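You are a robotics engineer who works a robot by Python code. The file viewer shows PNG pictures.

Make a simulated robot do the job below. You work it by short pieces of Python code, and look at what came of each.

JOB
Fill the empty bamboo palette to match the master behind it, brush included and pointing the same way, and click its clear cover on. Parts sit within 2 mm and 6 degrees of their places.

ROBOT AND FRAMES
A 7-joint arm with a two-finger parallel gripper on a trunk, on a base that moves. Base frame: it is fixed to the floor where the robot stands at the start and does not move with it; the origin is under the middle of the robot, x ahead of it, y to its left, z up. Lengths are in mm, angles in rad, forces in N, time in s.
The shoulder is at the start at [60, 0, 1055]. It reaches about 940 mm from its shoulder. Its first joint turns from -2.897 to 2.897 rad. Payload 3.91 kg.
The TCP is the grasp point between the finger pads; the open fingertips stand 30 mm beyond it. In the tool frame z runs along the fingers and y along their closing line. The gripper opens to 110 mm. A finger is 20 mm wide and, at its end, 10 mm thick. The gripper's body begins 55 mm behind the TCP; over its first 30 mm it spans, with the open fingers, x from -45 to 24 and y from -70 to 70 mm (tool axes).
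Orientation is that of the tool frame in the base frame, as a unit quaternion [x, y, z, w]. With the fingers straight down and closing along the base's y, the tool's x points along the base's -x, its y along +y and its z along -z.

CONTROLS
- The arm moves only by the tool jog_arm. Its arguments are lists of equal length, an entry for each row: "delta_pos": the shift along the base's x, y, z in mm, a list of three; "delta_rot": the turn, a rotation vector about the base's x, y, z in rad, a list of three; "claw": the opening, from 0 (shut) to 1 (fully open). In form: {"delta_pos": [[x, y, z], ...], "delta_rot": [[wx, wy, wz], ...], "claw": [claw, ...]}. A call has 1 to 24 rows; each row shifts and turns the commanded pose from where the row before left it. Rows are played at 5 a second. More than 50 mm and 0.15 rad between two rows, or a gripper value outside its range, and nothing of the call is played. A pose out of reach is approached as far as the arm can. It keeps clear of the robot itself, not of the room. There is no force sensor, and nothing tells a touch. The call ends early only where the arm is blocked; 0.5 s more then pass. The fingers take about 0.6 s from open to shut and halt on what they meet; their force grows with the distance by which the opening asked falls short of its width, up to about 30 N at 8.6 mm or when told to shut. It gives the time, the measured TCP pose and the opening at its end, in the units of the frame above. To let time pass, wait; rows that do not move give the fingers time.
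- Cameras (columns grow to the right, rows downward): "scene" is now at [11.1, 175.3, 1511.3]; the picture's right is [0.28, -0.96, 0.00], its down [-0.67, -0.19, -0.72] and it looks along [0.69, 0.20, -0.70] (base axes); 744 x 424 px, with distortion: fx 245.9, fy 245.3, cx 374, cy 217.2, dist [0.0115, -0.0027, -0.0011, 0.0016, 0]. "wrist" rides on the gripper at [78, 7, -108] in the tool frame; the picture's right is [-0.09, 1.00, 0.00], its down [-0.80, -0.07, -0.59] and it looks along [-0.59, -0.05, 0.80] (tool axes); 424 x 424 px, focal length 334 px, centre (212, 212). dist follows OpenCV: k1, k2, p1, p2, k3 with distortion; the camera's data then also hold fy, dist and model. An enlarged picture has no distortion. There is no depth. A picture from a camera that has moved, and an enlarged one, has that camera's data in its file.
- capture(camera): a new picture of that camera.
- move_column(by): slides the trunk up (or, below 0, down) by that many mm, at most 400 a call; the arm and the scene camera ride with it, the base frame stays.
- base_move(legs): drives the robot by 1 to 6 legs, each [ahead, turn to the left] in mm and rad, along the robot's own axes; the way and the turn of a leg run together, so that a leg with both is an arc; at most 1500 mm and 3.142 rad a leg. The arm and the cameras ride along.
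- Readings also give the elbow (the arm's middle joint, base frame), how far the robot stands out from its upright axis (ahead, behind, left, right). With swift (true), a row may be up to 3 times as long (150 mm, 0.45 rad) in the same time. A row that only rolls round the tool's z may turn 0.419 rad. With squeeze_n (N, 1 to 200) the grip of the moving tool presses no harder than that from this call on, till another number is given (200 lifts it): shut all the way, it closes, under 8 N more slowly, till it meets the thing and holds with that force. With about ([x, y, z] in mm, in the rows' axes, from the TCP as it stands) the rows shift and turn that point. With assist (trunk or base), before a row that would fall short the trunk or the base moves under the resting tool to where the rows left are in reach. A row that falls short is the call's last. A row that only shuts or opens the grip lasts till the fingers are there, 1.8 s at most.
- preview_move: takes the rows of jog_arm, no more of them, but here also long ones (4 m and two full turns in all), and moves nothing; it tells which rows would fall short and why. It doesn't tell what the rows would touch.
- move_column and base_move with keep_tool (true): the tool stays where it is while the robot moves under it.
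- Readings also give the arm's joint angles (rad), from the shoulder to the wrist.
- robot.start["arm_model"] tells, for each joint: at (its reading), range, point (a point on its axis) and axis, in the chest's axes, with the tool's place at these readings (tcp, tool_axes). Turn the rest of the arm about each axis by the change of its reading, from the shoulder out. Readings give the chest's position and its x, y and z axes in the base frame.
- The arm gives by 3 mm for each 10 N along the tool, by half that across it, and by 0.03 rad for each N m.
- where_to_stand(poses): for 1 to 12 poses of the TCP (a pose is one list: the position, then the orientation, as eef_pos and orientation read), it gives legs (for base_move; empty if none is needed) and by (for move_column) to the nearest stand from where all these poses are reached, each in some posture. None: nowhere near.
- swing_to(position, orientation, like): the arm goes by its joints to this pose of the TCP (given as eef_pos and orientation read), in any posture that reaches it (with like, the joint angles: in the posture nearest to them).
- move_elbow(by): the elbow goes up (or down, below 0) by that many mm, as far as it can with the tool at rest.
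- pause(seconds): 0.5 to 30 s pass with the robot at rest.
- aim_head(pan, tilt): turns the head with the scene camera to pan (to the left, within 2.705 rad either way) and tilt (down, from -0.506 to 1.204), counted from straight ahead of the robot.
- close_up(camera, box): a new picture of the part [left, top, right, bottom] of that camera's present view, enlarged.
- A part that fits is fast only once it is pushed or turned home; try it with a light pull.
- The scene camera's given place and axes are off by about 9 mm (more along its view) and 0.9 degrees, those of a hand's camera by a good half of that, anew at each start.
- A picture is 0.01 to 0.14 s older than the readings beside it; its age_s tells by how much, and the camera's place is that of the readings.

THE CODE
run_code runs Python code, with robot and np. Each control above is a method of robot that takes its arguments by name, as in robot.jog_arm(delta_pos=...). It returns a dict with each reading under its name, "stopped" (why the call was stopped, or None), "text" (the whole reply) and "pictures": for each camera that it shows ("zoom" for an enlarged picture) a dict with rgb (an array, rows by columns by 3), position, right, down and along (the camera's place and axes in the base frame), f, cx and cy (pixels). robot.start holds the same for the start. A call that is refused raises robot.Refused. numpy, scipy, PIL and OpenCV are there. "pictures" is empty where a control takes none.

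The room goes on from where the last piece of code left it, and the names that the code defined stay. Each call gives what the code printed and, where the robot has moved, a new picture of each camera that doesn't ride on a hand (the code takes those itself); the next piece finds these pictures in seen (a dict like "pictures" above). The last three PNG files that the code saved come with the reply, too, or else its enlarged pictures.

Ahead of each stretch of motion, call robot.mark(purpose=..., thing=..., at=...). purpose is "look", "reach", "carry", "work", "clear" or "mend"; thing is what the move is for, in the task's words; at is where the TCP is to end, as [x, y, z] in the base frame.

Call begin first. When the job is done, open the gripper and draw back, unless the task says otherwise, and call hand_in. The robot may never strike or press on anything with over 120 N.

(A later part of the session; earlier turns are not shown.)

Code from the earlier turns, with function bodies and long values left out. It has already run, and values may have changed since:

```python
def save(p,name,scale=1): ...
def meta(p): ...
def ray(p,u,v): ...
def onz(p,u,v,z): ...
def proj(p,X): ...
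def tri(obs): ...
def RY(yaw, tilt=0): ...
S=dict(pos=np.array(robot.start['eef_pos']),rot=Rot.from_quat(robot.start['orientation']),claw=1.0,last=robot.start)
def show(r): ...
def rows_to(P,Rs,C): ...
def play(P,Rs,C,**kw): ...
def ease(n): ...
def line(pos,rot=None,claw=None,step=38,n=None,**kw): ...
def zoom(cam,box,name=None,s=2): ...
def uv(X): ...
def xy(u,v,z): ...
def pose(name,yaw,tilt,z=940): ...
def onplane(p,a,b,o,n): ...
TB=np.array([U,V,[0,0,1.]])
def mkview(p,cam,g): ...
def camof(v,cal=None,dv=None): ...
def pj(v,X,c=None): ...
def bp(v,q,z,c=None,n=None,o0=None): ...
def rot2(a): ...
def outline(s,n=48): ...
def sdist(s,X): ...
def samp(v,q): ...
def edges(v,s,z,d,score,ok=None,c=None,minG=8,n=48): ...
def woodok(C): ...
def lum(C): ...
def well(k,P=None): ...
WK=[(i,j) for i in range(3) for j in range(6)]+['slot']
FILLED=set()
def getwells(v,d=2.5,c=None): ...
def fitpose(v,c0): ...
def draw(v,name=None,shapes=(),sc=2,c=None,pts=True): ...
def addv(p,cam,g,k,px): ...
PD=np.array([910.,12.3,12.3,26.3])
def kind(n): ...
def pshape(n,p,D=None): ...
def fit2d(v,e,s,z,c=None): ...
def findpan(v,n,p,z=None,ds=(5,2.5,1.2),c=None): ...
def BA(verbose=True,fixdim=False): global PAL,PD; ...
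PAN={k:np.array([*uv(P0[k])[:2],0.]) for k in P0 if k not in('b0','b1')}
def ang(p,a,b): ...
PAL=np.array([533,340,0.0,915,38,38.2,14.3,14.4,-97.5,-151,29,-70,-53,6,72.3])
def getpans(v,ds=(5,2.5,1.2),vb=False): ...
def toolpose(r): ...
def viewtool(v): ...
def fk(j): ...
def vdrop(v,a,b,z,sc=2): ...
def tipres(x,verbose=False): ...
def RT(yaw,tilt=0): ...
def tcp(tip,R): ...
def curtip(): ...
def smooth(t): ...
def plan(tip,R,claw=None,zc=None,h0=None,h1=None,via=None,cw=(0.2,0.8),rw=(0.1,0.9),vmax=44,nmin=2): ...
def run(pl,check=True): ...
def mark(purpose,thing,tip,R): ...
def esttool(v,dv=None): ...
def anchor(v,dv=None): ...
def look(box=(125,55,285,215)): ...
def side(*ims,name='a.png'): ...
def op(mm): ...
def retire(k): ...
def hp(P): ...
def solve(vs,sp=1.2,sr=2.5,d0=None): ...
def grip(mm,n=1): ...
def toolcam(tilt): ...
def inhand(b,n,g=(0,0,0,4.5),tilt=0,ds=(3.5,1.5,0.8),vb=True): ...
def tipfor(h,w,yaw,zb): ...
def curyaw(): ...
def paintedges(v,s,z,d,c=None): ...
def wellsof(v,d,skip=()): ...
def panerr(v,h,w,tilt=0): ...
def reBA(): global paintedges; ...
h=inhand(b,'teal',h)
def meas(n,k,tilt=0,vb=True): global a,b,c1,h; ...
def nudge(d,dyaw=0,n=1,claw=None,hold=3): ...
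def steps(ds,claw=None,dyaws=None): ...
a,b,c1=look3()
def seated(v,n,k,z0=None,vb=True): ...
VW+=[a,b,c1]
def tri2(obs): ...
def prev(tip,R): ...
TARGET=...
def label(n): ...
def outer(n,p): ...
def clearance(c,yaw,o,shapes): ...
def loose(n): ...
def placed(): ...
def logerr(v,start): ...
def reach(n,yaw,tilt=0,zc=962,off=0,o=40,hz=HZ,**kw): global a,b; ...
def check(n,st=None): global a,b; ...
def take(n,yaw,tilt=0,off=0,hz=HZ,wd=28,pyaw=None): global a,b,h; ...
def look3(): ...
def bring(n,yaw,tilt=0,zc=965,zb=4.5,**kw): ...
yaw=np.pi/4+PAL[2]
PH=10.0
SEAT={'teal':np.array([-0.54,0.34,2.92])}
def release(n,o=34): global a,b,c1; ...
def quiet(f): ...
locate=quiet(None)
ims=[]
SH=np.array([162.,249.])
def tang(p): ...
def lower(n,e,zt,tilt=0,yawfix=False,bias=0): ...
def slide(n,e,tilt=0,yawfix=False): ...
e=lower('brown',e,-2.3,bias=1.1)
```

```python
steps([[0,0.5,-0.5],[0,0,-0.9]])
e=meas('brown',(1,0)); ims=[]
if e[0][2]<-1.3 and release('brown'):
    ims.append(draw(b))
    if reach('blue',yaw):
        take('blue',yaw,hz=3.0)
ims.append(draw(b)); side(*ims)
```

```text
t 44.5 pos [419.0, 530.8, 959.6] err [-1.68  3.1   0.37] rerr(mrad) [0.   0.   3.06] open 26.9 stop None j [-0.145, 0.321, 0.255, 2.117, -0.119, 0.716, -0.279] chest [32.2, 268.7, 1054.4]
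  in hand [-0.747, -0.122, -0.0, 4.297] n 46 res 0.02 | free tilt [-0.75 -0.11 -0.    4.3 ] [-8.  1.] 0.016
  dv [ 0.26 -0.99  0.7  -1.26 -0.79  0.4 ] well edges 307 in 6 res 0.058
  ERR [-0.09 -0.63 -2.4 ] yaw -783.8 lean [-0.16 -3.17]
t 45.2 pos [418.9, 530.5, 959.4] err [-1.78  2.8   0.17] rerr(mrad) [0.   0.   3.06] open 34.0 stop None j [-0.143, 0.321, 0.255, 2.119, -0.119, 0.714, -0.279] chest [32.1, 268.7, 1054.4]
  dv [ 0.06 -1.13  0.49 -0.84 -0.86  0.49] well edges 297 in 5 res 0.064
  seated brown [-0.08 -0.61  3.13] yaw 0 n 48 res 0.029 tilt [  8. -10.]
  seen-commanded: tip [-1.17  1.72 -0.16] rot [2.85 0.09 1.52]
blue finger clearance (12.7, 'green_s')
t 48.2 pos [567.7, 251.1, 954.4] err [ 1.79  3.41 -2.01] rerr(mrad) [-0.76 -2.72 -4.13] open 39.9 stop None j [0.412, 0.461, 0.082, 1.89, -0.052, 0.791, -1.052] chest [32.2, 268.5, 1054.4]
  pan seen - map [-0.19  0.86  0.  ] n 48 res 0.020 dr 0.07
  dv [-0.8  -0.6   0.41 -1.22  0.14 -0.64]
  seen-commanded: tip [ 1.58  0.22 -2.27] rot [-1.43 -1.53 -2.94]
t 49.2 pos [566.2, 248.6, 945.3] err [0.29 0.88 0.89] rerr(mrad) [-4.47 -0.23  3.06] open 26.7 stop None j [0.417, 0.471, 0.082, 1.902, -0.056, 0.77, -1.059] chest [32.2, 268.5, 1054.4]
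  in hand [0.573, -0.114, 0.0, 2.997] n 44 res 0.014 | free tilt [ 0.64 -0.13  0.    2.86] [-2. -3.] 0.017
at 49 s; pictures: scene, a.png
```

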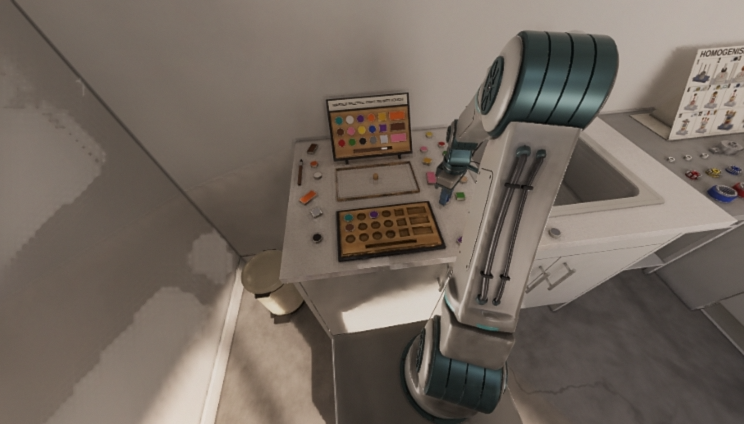

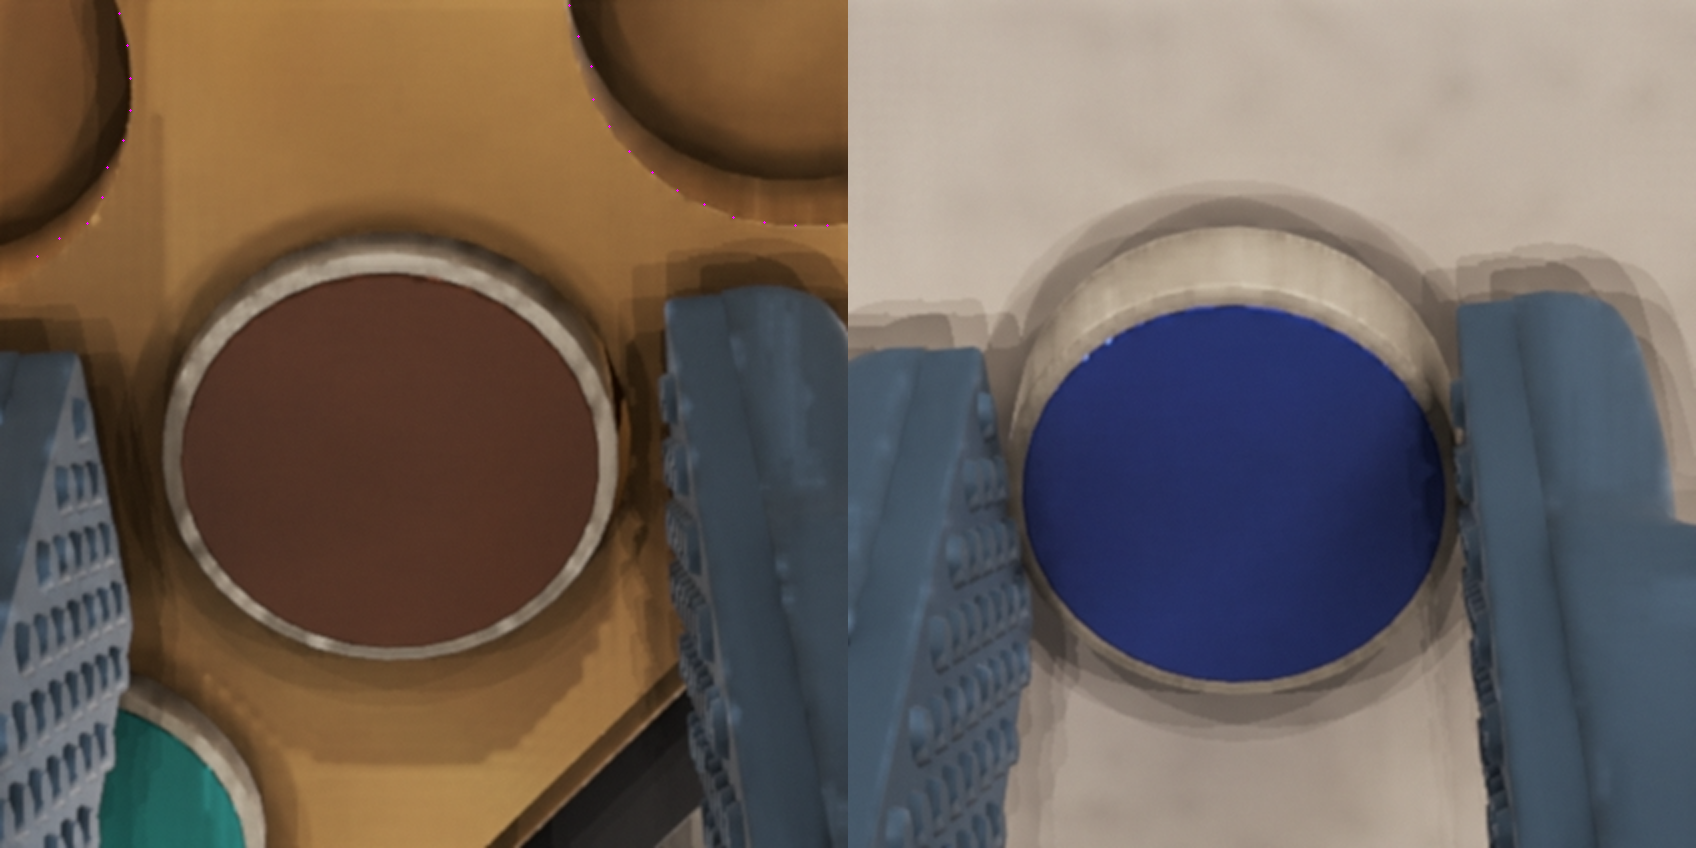

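```python
def put(n,yaw,tilt=0,bias=0,tipmin=2.9,yawfix=False,**kw):
    e=bring(n,yaw,tilt,zb=4,**kw)
    if not(np.hypot(*e[0][:2])<6 and e[0][2]>1): print('CHECK THE HOVER'); return False
    zt=max(-3.0,tipmin+h[3]-PH)
    e=lower(n,e,zt,tilt,yawfix,bias)
    for i in range(2):
        if e[0][2]<-1.2 and np.hypot(*e[0][:2])<1.1: return True
        if np.hypot(*e[0][:2])>2.5: break
        if e[0][2]-zt<1.0 or np.hypot(*e[0][:2])<0.7:
            steps([[*(-0.7*e[0][:2]),-0.4],[0,0,-0.6]]); e=meas(n,TARGET[n],tilt)
        else: e=slide(n,e,tilt,yawfix)
    ok=e[0][2]<-1.2 and np.hypot(*e[0][:2])<1.1
    if not ok: print('NOT IN YET')
    globals()['elast']=e
    return ok
ims=[]
if put('blue',yaw,bias=1.2):
    ims.append(draw(b)); release('blue')
ims.append(draw(b)); side(*ims)
```

```text
blue finger clearance in the palette (33.4, 'purple')
t 51.4 pos [443.6, 422.1, 971.9] err [-2.21  3.56  4.99] rerr(mrad) [-3.48 -1.97  1.32] open 26.7 stop None j [0.087, 0.23, 0.204, 2.208, -0.073, 0.709, -0.588] chest [32.3, 268.6, 1054.4]
  in hand [0.52, -0.064, -0.0, 3.083] n 47 res 0.023 | free tilt [ 0.56 -0.06 -0.    3.02] [-4. -1.] 0.018
  dv [ 0.55 -0.75 -0.97 -0.88 -0.03  2.24] well edges 610 in 14 res 0.074
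  ERR [-2.67  3.36  7.31] yaw -784.5 lean [ 1.95 -0.52]
t 52.6 pos [447.4, 418.6, 959.7] err [-1.46  1.46  3.1 ] rerr(mrad) [-1.74 -0.98  1.32] open 26.7 stop None j [0.093, 0.258, 0.197, 2.21, -0.082, 0.681, -0.593] chest [32.3, 268.6, 1054.4]
  in hand [0.898, -0.1, -0.001, 2.468] n 46 res 0.034 | free tilt [ 0.62 -0.04 -0.    3.02] [-7. 13.] 0.017
  dv [ 1.01 -1.67  0.51  0.63 -0.31  3.2 ] well edges 552 in 15 res 0.069
  ERR [ 0.62 -0.37 -4.26] yaw -785.3 lean [ 2.48 -0.82]
  unasked: tangential -1.62 radial 0.58 z -1.26
t 53.1 pos [447.4, 418.5, 959.7] err [-1.46  1.36  3.1 ] rerr(mrad) [-1.74 -0.98  1.32] open 34.0 stop None j [0.093, 0.258, 0.197, 2.21, -0.082, 0.681, -0.592] chest [32.1, 268.6, 1054.4]
  dv [ 0.89 -1.86  0.54  0.    0.16  3.45] well edges 535 in 14 res 0.064
  seated blue [0.18 0.2  3.31] yaw 0 n 48 res 0.02 tilt [ 7. -9.]
  seen-commanded: tip [-2.24  1.41  2.43] rot [1.44 1.39 0.49]
at 53 s; pictures: scene, a.png
```

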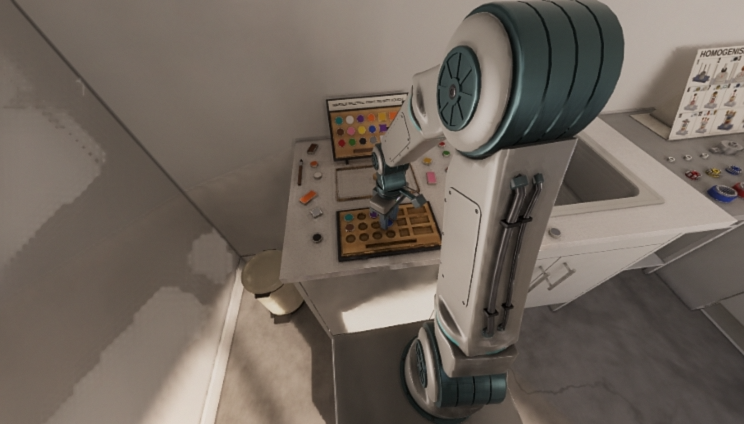

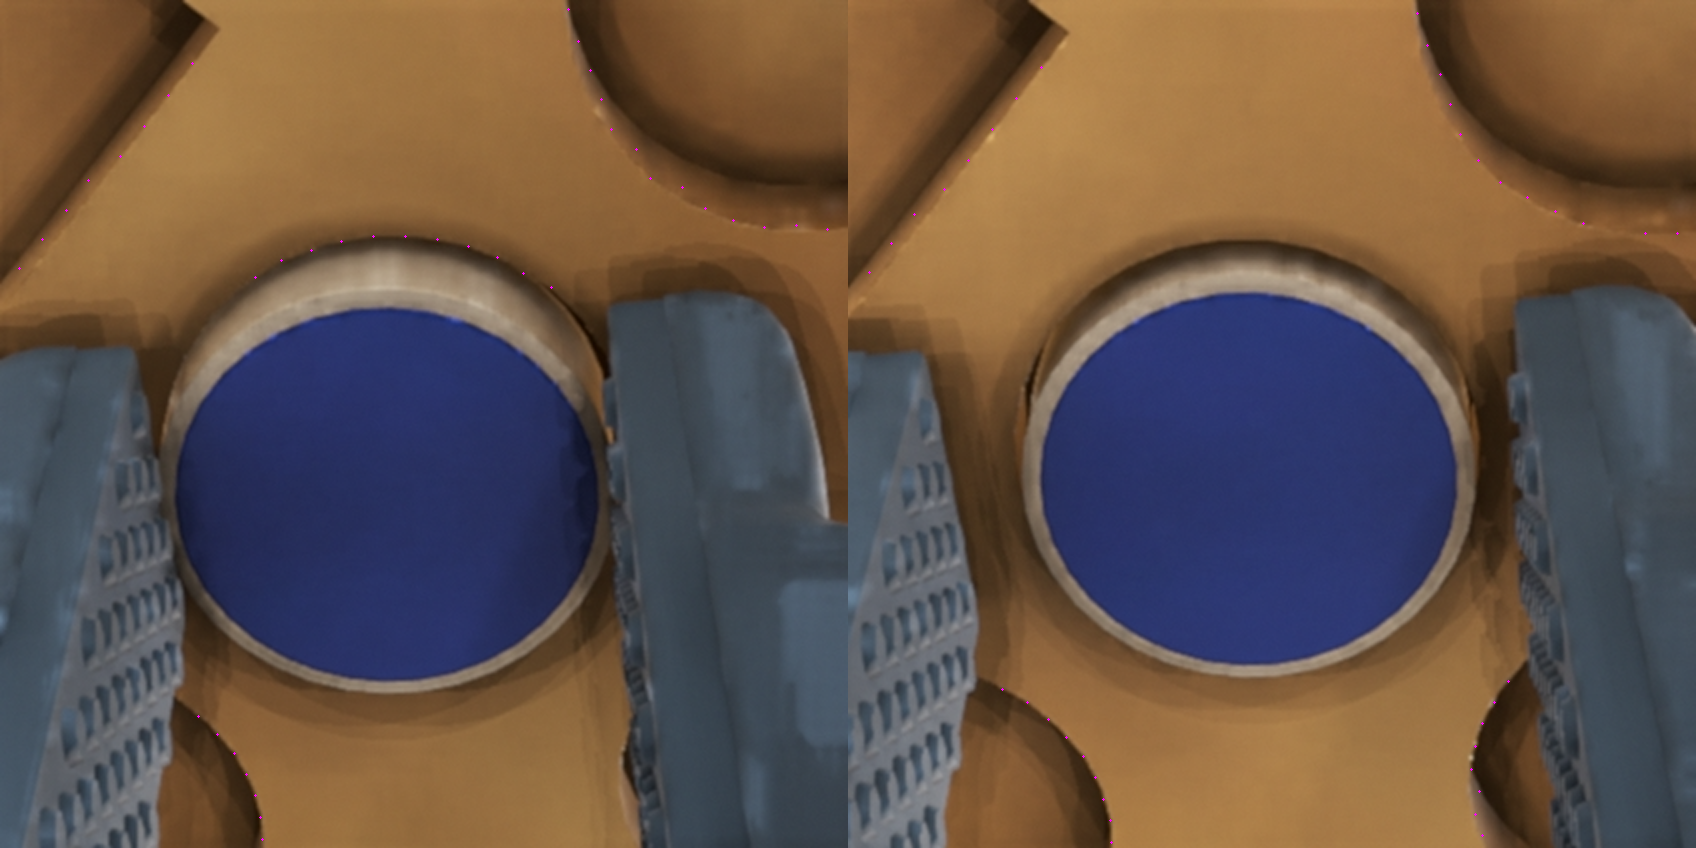

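```python
OFF=[None]
def check(n,st=None):
    global a,b
    a,b=look()
    r_=findpan(b,n,PAN[n],ds=(6,3,1.2,0.8))
    if r_ is None or len(r_[1])<20 or r_[2]>0.12 or abs(r_[3])>0.45 or np.linalg.norm(r_[0][:2]-PAN[n][:2])>5.5:
        side(draw(a,None,[(pshape(n,PAN[n]),PD[0])]),draw(b)); print('NOT AS MAPPED',r_ and (r_[0]-PAN[n],len(r_[1]),r_[2:])); return False
    print('  pan seen - map',r_[0]-PAN[n],'n',len(r_[1]),'res %.3f dr %.2f'%r_[2:])
    PAN[n]=(PAN[n]+r_[0])/2
    b['E'][n]=r_[1]; solve([b]); getpans(a,(2.5,1.2)); print('  dv',solve([a,b]))
    r_=findpan(b,n,PAN[n],ds=(1.5,0.8)); PAN[n]=r_[0]; b['E'][n]=r_[1]; VW.extend([a,b])
    if st is not None: logerr(a,st)
    t0=curtip(); anchor(a); OFF[0]=curtip()-t0; return True
def bring(n,yaw,tilt=0,zc=965,zb=4.5,**kw):
    k=TARGET[n]; w=well(k); R=RT(yaw,tilt); wd=56 if kind(n)=='r' and abs(np.sin(h[2]))>.7 else 28
    if OFF[0] is not None: S['pos']=S['pos']-TB.T@OFF[0]; OFF[0]=None
    print(n,'finger clearance in the palette',clearance(tipfor(h,w,yaw,0),yaw,wd+6,placed()))
    mark('carry',label(n),tipfor(h,w,yaw,PAL[3]-2),R); st=curtip()
    t,r=tang(w); sg=np.sign((np.array(w[:2])-st[:2])@t)
    run(plan(tipfor(h,w,yaw,PAL[3]+zb)-np.r_[0.8*sg*t,0],R,zc=zc,rw=(0.1,0.88),**{'h0':952,'h1':958,**kw}))
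    e=meas(n,k,tilt); logerr(a,st); VW.extend([a,b,c1]); return e
ims=[]
if reach('grey',yaw):
    ims.append(draw(a)); take('grey',yaw,hz=3.4); ims.append(draw(b)); side(*ims)
```

```text
grey finger clearance (99, '')
t 56.9 pos [468.8, -48.4, 958.7] err [0.8  2.25 2.29] rerr(mrad) [-0.76 -2.72  4.8 ] open 40.2 stop None j [0.916, 0.511, -0.108, 1.792, 0.073, 0.841, -1.815] chest [32.2, 268.4, 1054.4]
  pan seen - map [ 1.46  1.61 -0.  ] n 48 res 0.032 dr 0.19
  dv [-0.18 -0.94  0.9   1.05 -0.23 -0.09]
  seen-commanded: tip [0.88 0.53 1.22] rot [0.12 0.07 6.68]
t 58.3 pos [469.1, -50.4, 944.4] err [ 0.6  -0.72  0.39] rerr(mrad) [ 0.98 -1.74 -4.13] open 27.0 stop None j [0.918, 0.536, -0.106, 1.799, 0.077, 0.81, -1.812] chest [32.2, 268.4, 1054.4]
  in hand [0.184, -0.104, -0.0, 6.302] n 44 res 0.11 | free tilt [-0.11  0.06 -0.    6.83] [-31.   8.] 0.038
CHECK THE GRIP
at 58 s; pictures: scene, a.png
```

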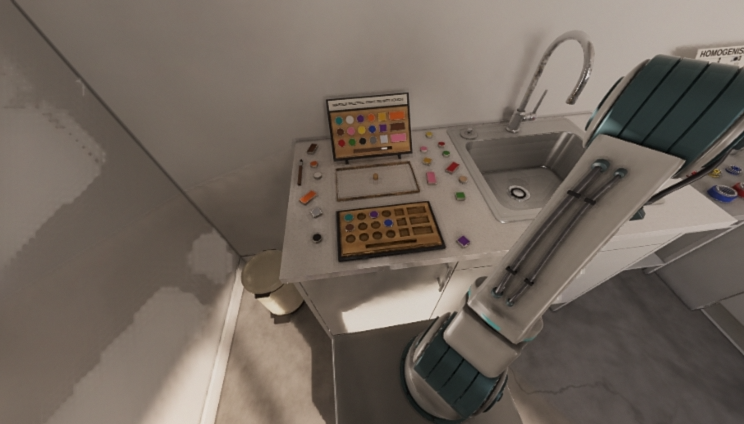

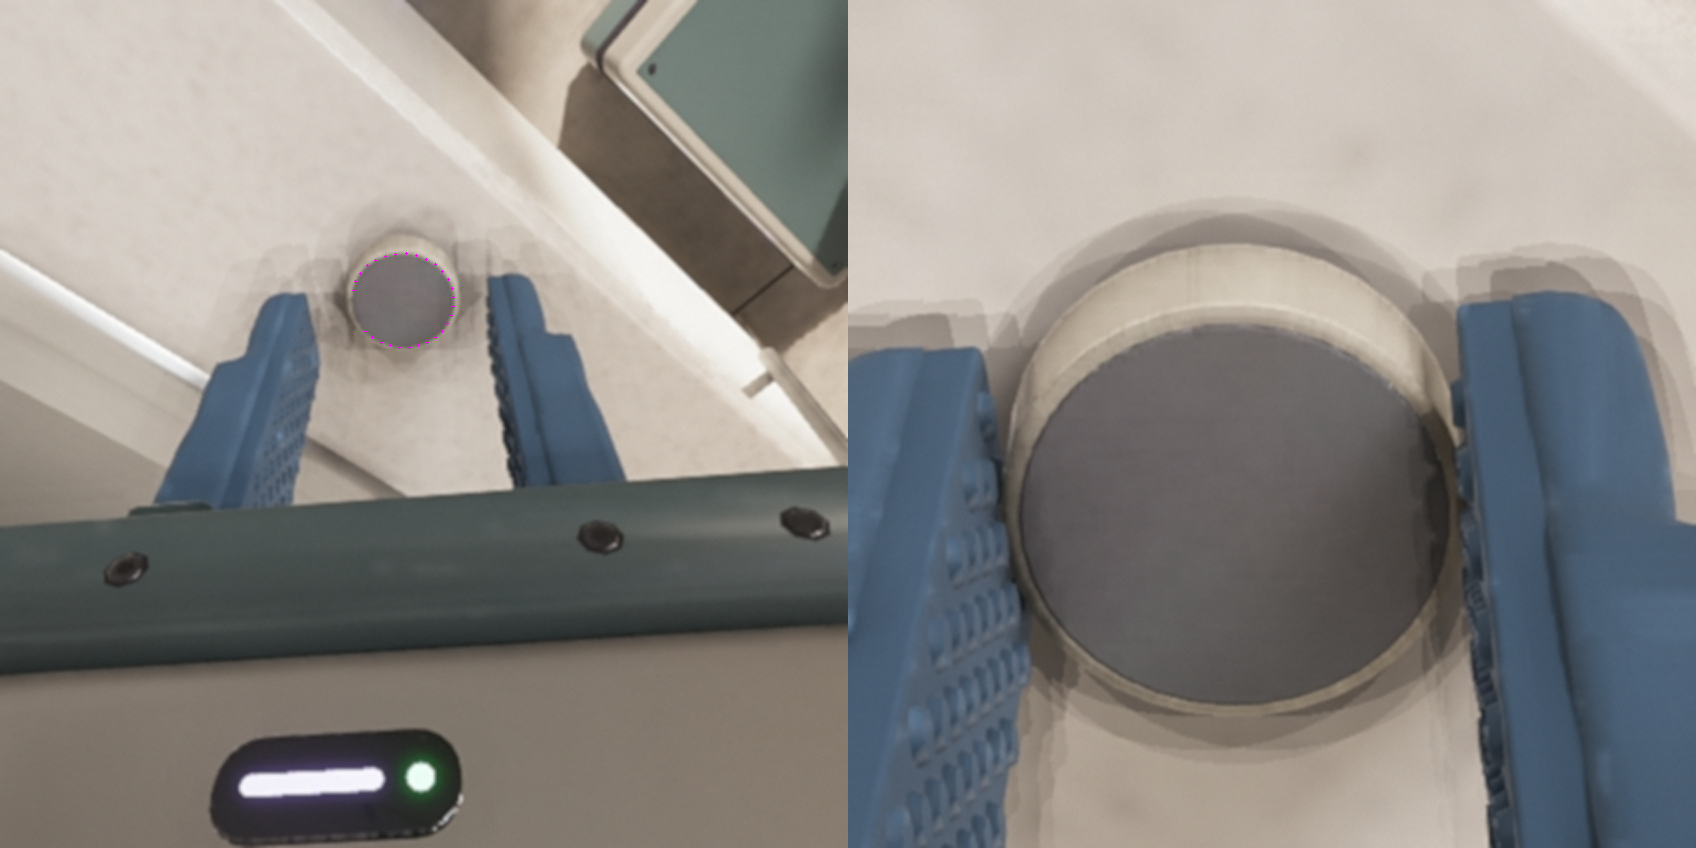

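```python
def paintedges(v,s,z,d,c=None):
    q=pj(v,np.array([[s[0]+a,s[1]+b,z] for a in(-5,0,5) for b in(-5,0,5)]),c)
    C=samp(v,q)
    if np.isnan(C).all(): return np.zeros((0,2))
    col=np.nanmedian(C,0); cn=(col+8)/np.linalg.norm(col+8)
    neutral=(col.max()-col.min())<0.2*col.max() and col.max()>55
    def ok(C):
        m=C[:3].mean(0)+8
        return np.linalg.norm(m/np.linalg.norm(m)-cn)<0.08 and 0.55<np.linalg.norm(m)/np.linalg.norm(col+8)<1.6 and not (C[-1,2]>C[-1,0]*1.25+5)
    if neutral and MODE[0]=='tone' and v['f']>500: sc=lambda C:500*(C[:,0]+C[:,1]-2*C[:,2])/(C.sum(1)+20)
    else: sc=lambda C:np.linalg.norm(C-C[:4].mean(0),axis=1)
    e=edges(v,s,z,d,sc,ok,c,minG=10,n=48 if v['f']>700 else 32)
    return e
MODE=['tone']
for m in ('lum','tone'):
    MODE[0]=m; h2=inhand(b,'grey',(0.5,0,0,5),ds=(1.5,0.8,0.5)); im=draw(b); b['E'].pop('held'); 
    if m=='lum': im0=im
side(im0,im)
va=VW[-2]
for z in (250,350,450): print(z,bp(va,np.array([[583,45],[828,288],[680,0]])/2,z)[:,:2].round().tolist())
```

```text
in hand [0.307, 0.007, 0.0, 6.065] n 36 res 0.076 | free tilt [0.46 0.01 0.   5.74] [-27.  -9.] 0.009
  in hand [0.843, -0.046, -0.0, 4.988] n 42 res 0.068 | free tilt [ 1.2  -0.08 -0.    4.32] [-31.  -7.] 0.026
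250 [[348.0, -12.0], [341.0, 455.0], [256.0, 37.0]]
350 [[351.0, -37.0], [346.0, 373.0], [271.0, 6.0]]
450 [[355.0, -62.0], [350.0, 290.0], [286.0, -25.0]]
at 58 s; pictures: a.png
```

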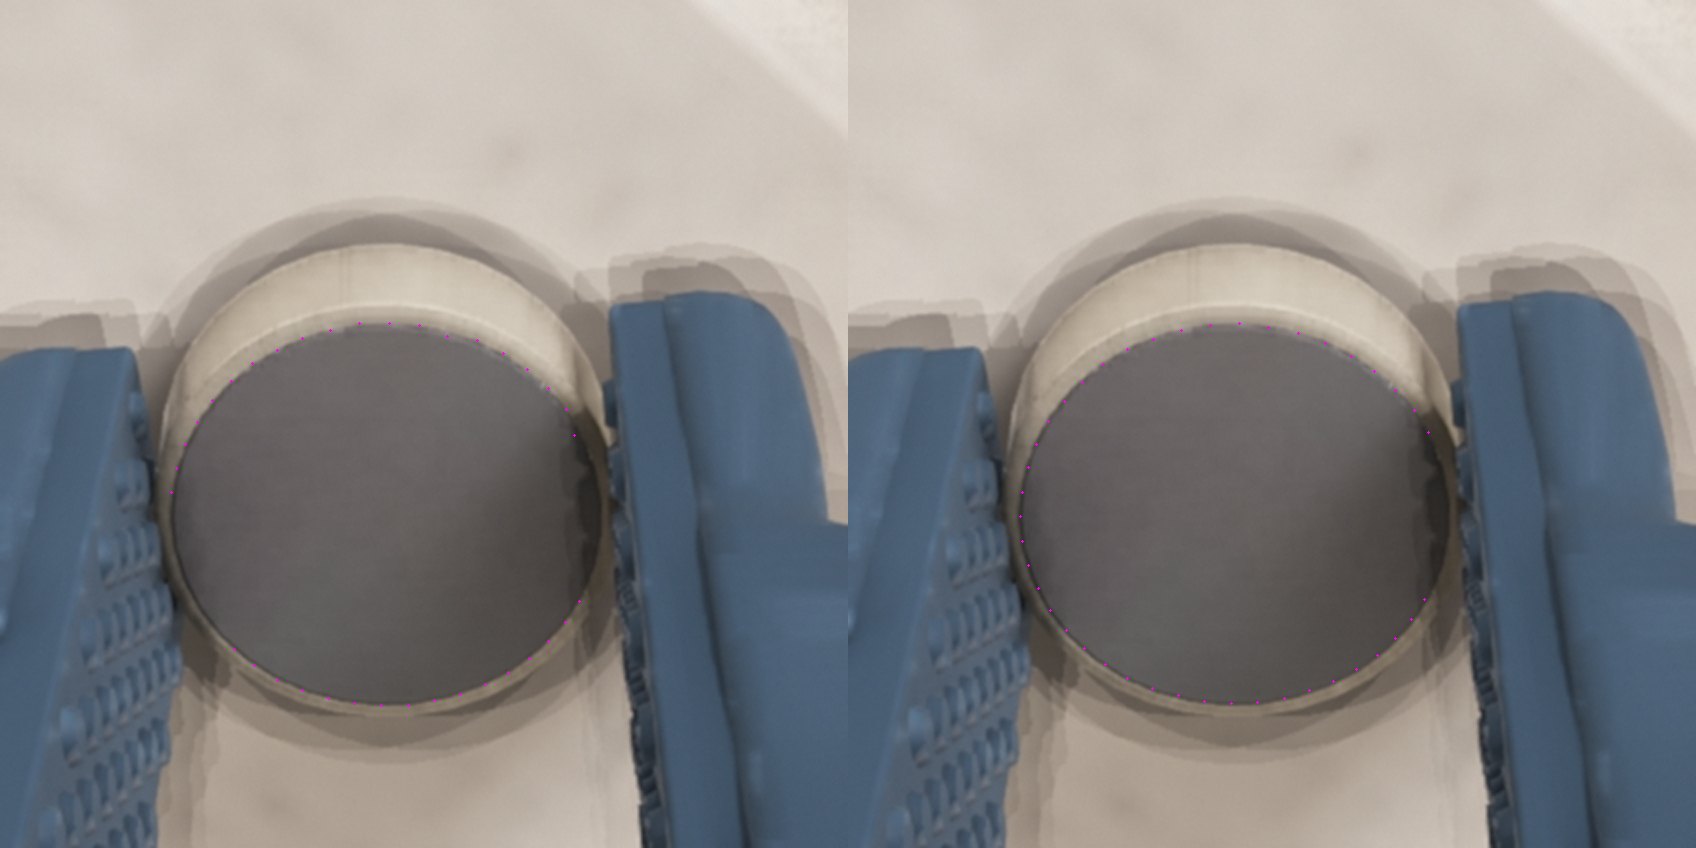

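```python
h=h2; ims=[]
if put('grey',yaw,bias=1.5):
    ims.append(draw(b)); release('grey')
ims.append(draw(b)); side(*ims)
```

```text
grey finger clearance in the palette (3.7, 'blue')
t 62.0 pos [409.4, 407.0, 965.3] err [ 0.25 -1.4   0.38] rerr(mrad) [ 0.98 -1.74 -4.13] open 27.0 stop None j [0.131, 0.168, 0.241, 2.321, -0.066, 0.656, -0.588] chest [32.0, 268.6, 1054.5]
  in hand [-1.263, 0.482, -0.0, 9.979] n 46 res 0.158 | free tilt [ 0.49  0.15 -0.    6.7 ] [ -3. -69.] 0.099
  dv [ 0.36 -0.69  1.09  1.28  0.05  4.54] well edges 484 in 11 res 0.068
  ERR [-1.02 -2.58  8.64] yaw 778.4 lean [ 1.12 -0.88]
t 62.8 pos [409.8, 413.8, 961.4] err [0.91 1.24 2.24] rerr(mrad) [ 2.73 -0.76 -1.4 ] open 27.0 stop None j [0.12, 0.18, 0.243, 2.321, -0.07, 0.646, -0.574] chest [31.9, 268.4, 1054.6]
  in hand [-1.55, 0.392, -0.0, 10.487] n 45 res 0.127 | free tilt [ 0.19  0.18 -0.    7.32] [-12. -57.] 0.119
  dv [ 1.15  0.1   0.79  0.04 -1.31  3.88] well edges 490 in 12 res 0.076
  ERR [-0.83  1.66  5.33] yaw 779.0 lean [-0.27 -2.47]
  unasked: tangential 0.23 radial -0.66 z 2.45
t 63.5 pos [410.7, 411.7, 961.0] err [0.5  0.58 1.94] rerr(mrad) [ 4.47  0.23 -1.4 ] open 27.0 stop None j [0.126, 0.182, 0.243, 2.32, -0.066, 0.646, -0.583] chest [31.8, 268.6, 1054.5]
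  in hand [-1.843, 0.526, -0.0, 11.033] n 45 res 0.119 | free tilt [-0.14  0.28  0.    7.86] [ -6. -62.] 0.109
  dv [ 0.97 -0.37 -0.54  1.06  0.7   3.2 ] well edges 496 in 12 res 0.069
  ERR [-0.7   0.48  5.63] yaw 779.5 lean [ 0.79 -5.19]
t 64.3 pos [410.9, 411.5, 960.9] err [-0.15  0.67  1.94] rerr(mrad) [ 4.47  0.23 -1.4 ] open 27.0 stop None j [0.126, 0.182, 0.243, 2.32, -0.068, 0.646, -0.583] chest [31.4, 269.5, 1054.9]
  in hand [-2.288, 0.474, 0.0, 11.8] n 44 res 0.113 | free tilt [-0.35  0.25 -0.    8.23] [ -9. -67.] 0.148
  dv [ 1.32 -0.26 -0.64  1.38 -0.49  3.14] well edges 493 in 12 res 0.076
  ERR [-0.97 -0.03  6.37] yaw 779.2 lean [ 1.12 -4.05]
NOT IN YET
at 64 s; pictures: scene, a.png
```

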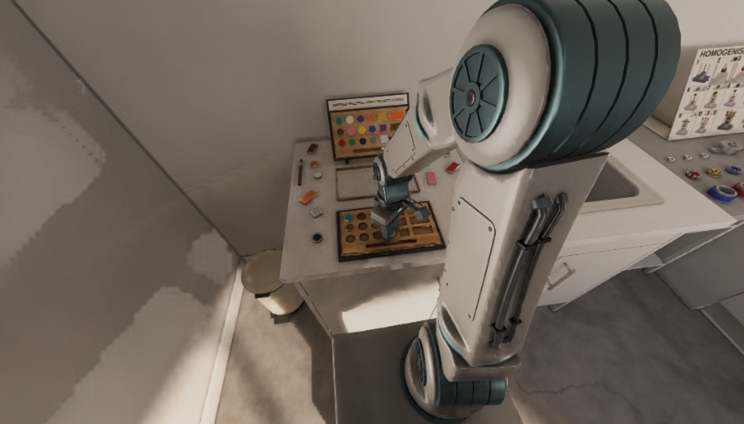

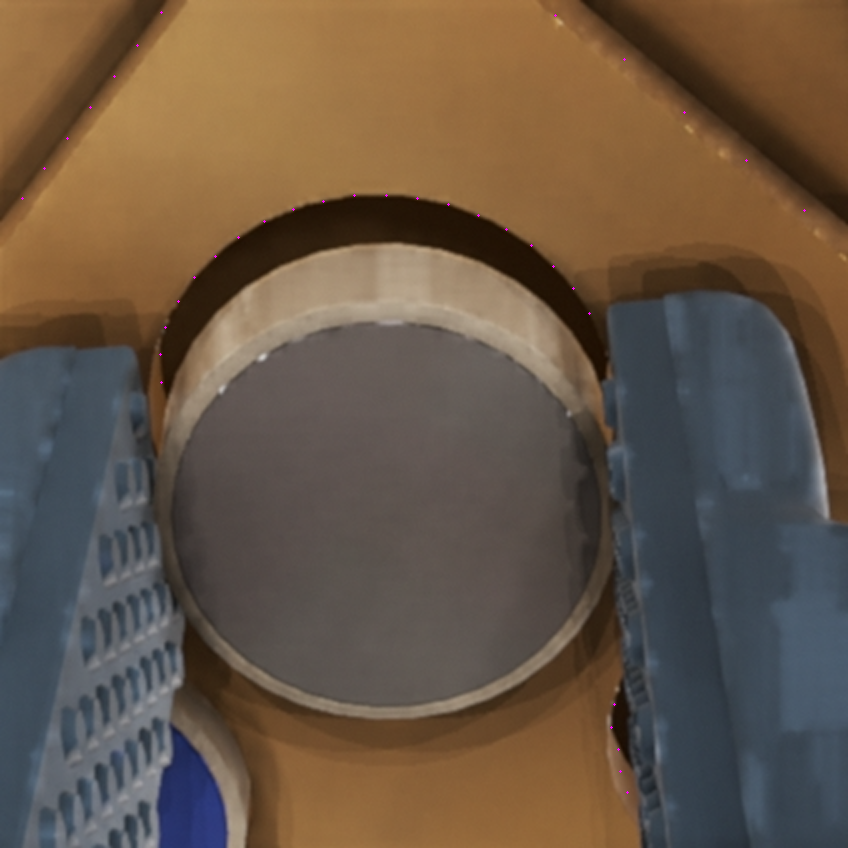

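```python
MODE[0]='lum'
hh=inhand(b,'grey',(0.6,0,0,5.45),ds=(0.8,0.5)); draw(b,'a.png'); b['E'].pop('held')
h=np.array([0.6,0.0,0,5.45])
e=panerr(a,h,well((2,3))); print(e, panerr(a,hh,well((2,3))))
```

```text
in hand [-0.278, 0.128, 0.0, 7.087] n 40 res 0.098 | free tilt [0.36 0.03 0.   5.85] [-26. -28.] 0.02
(array([1.46, 1.62, 0.03]), np.float64(0.7791060273502866), array([ 1.12, -4.05])) (array([0.73, 1.11, 1.66]), np.float64(0.7792303860158747), array([ 1.12, -4.05]))
at 64 s; pictures: a.png
```

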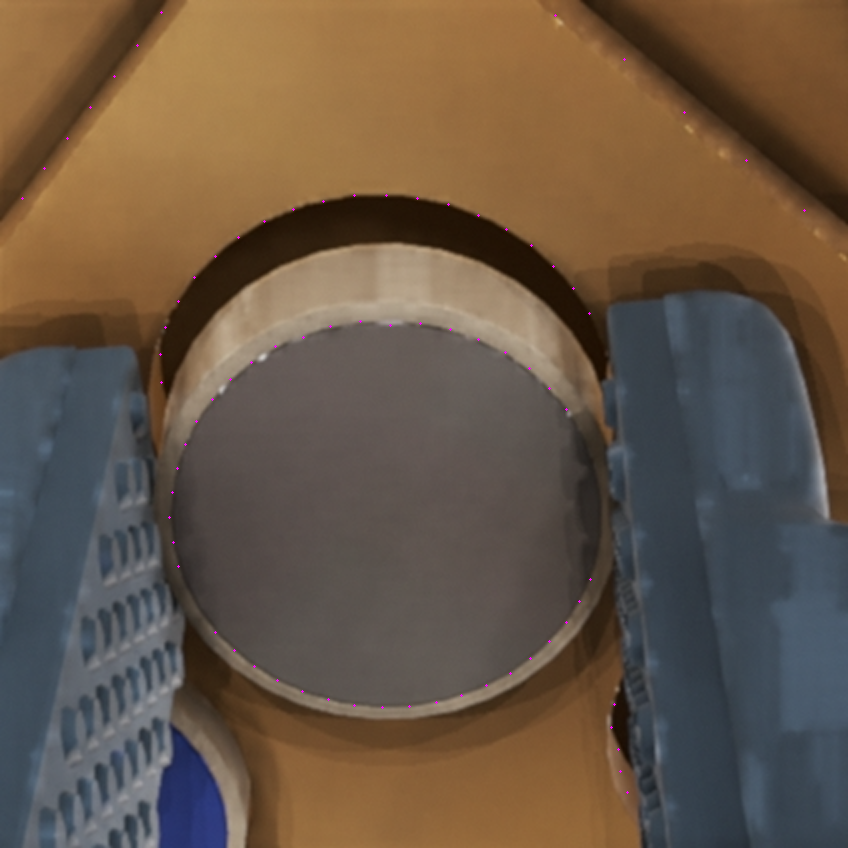

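```python
HFIX=[False]
def meas(n,k,tilt=0,vb=True):
    global a,b,c1,h
    a,b,c1=look3()
    h2=inhand(b,n,h,tilt,ds=(2,1,0.6),vb=vb); e_=b['E'].pop('held',None)
    if h2 is None: print('  PAN NOT SEEN IN HAND')
    elif not HFIX[0]:
        if np.abs(h2-h).max()>1.3: print('  GRIP MEASURE CHANGED',h2-h); raise RuntimeError('grip changed')
        h=h2
    locate([a,b,c1],k); e=panerr(a,h,well(k),tilt); print('  ERR',e[0],'yaw',round(e[1]*1000,1),'lean',e[2]); return e
HFIX[0]=True
robot.mark(purpose='mend',thing='grey round pan',at=[round(float(x),1) for x in S['pos']+TB.T@[-1.5,-1.65,0]])
steps([[-0.7,-0.8,1.2],[-0.8,-0.85,0],[0,0,-1.3]])
e=meas('grey',(2,3)); draw(b,'a.png')
```

```text
t 65.2 pos [410.4, 409.3, 959.2] err [0.35 0.46 0.34] rerr(mrad) [ 0.98 -1.74 -1.4 ] open 27.0 stop None j [0.127, 0.18, 0.239, 2.327, -0.07, 0.641, -0.585] chest [31.6, 269.6, 1054.9]
  in hand [-1.962, 0.109, 0.001, 9.906] n 42 res 0.125 | free tilt [-2.01  0.12  0.   10.12] [-32.   7.] 0.097
  dv [ 0.44 -0.07  1.1   1.96 -0.05  4.37] well edges 454 in 11 res 0.066
  ERR [ 0.41 -0.79 -0.92] yaw 778.5 lean [ 0.83 -2.47]
at 65 s; pictures: scene, a.png
```

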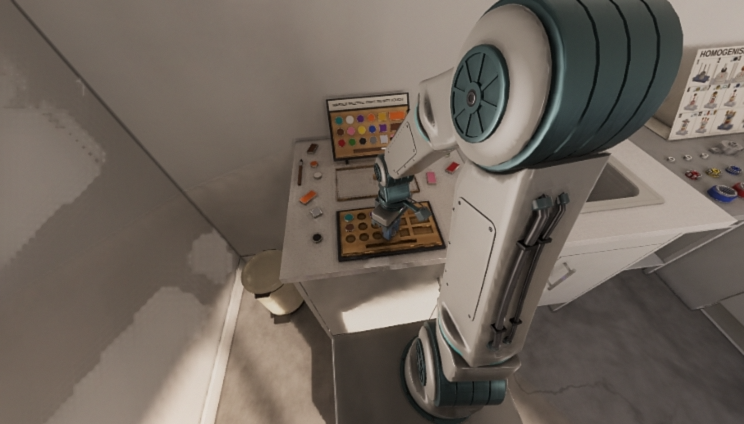

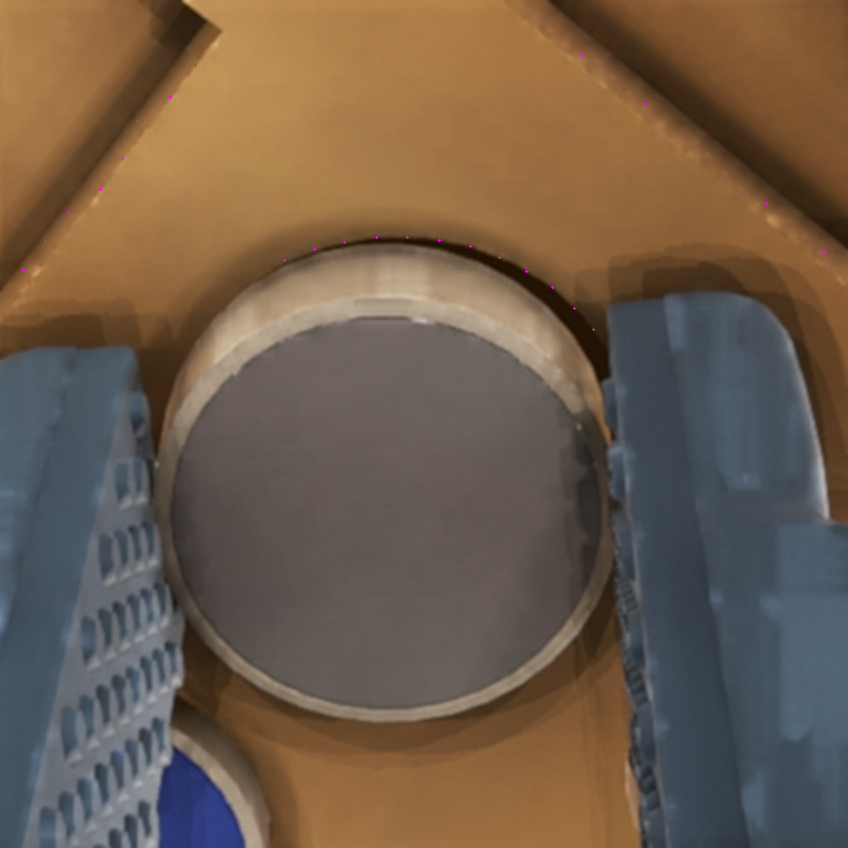

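```python
steps([[-0.5,0.7,0.0],[0,0,-0.9]])
e=meas('grey',(2,3)); draw(b,'a.png')
```

```text
t 65.8 pos [410.8, 409.0, 958.6] err [ 1.42 -0.38  0.64] rerr(mrad) [-0.98  1.74 -5.87] open 27.0 stop None j [0.126, 0.183, 0.239, 2.325, -0.072, 0.639, -0.581] chest [31.7, 269.5, 1054.8]
  in hand [-1.31, 0.301, 0.0, 8.854] n 41 res 0.121 | free tilt [0.25 0.01 0.   5.86] [-27. -65.] 0.018
  dv [ 0.9  -1.36  0.67  0.52 -1.19  2.81] well edges 444 in 11 res 0.076
  ERR [ 0.05 -0.61 -2.33] yaw 778.3 lean [ 1.67 -1.64]
at 66 s; pictures: scene, a.png
```

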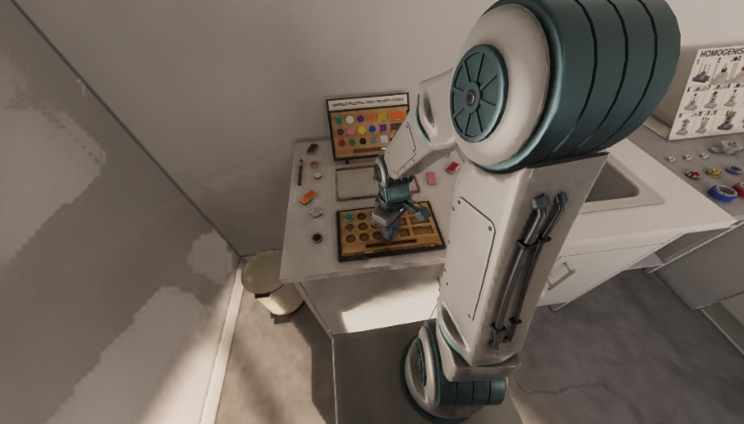

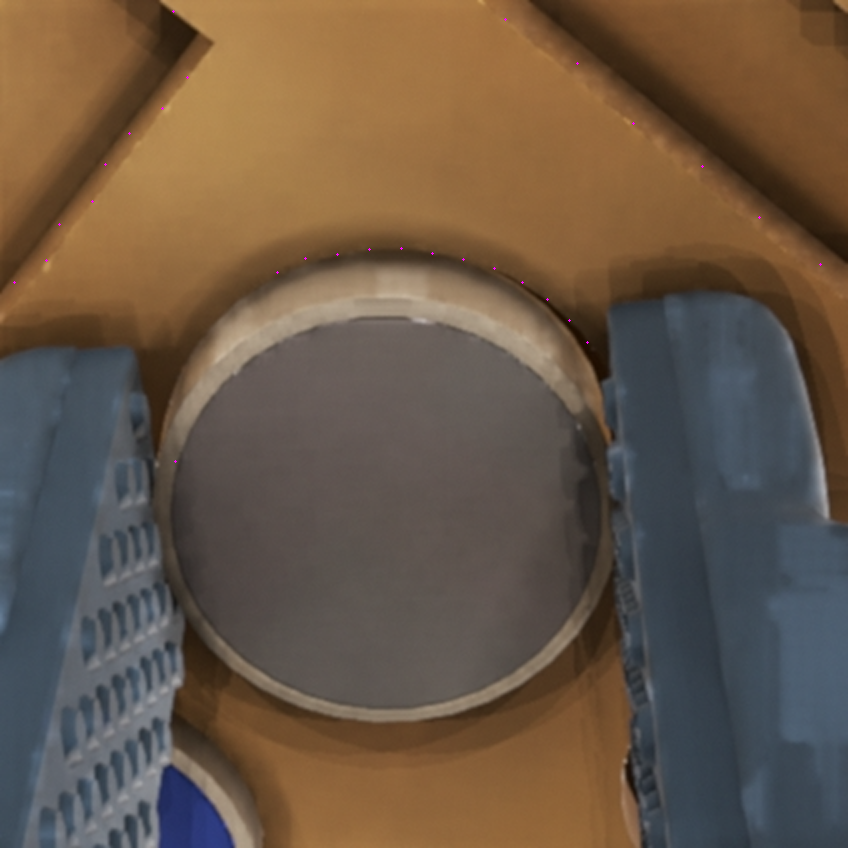

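```python
ok=release('grey'); HFIX[0]=False
side(draw(c1),draw(b))
```

```text
t 66.4 pos [411.1, 409.7, 957.5] err [ 1.72  0.32 -0.46] rerr(mrad) [-0.98  1.74 -5.87] open 33.7 stop None j [0.126, 0.185, 0.239, 2.323, -0.073, 0.639, -0.581] chest [31.9, 269.5, 1054.8]
  dv [ 1.06 -1.32 -1.46 -0.92  0.12  2.36] well edges 416 in 10 res 0.067
  seated grey [-0.82 -0.19  3.82] yaw 0 n 48 res 0.022 tilt [  6. -10.]
  seen-commanded: tip [ 0.04 -0.49  0.2 ] rot [ 3.01  1.04 -6.13]
at 66 s; pictures: scene, a.png
```

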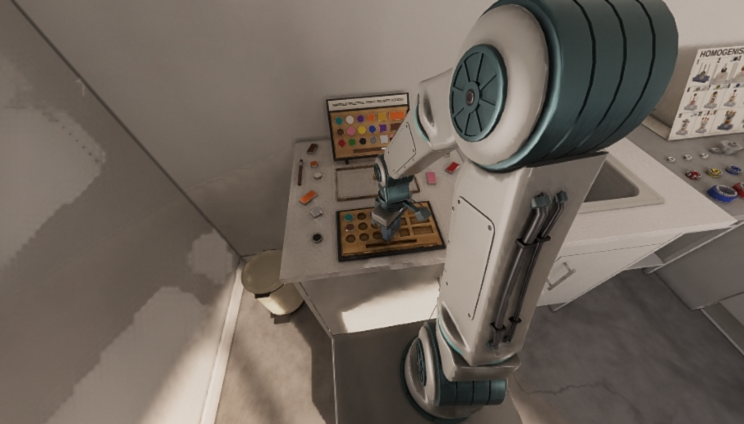

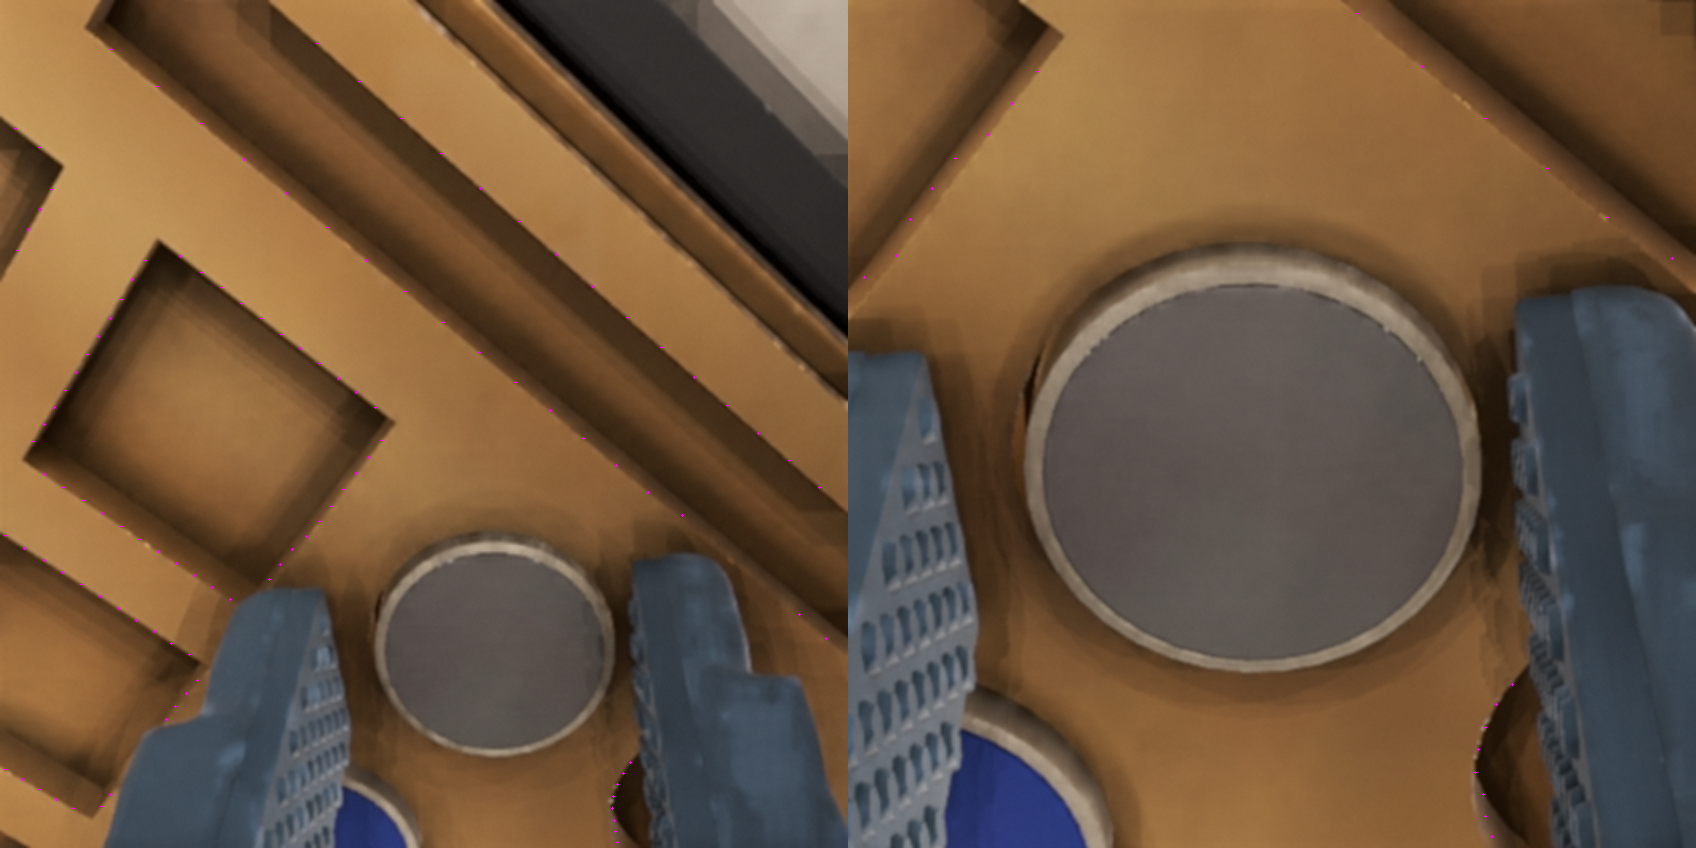

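```python
ims=[]
if reach('black',yaw,zc=958,h0=950,h1=948):
    ims.append(draw(a)); take('black',yaw,hz=3.2); ims.append(draw(b)); side(*ims)
```

```text
black finger clearance (57.1, 'silver_s')
t 68.5 pos [384.4, 620.7, 956.0] err [ 1.5   1.17 -0.41] rerr(mrad) [-4.47 -0.23  1.32] open 40.0 stop None j [-0.293, 0.412, 0.344, 2.002, -0.202, 0.764, 0.003] chest [31.9, 269.5, 1054.9]
  pan seen - map [-0.09  0.3  -0.  ] n 48 res 0.027 dr 0.06
  dv [-0.13  0.06 -0.14  0.49 -0.12 -0.04]
  seen-commanded: tip [ 0.33 -0.18 -0.43] rot [-4.46  2.58  4.03]
t 69.7 pos [382.4, 620.9, 943.0] err [-0.42  1.24 -1.21] rerr(mrad) [-4.02 -9.16 -8.59] open 27.1 stop None j [-0.309, 0.428, 0.33, 2.018, -0.22, 0.724, 0.031] chest [31.9, 269.6, 1054.8]
  in hand [-0.134, -0.135, 0.0, 4.65] n 48 res 0.016 | free tilt [-0.05 -0.16  0.    4.49] [ 7. -5.] 0.008
at 70 s; pictures: scene, a.png
```

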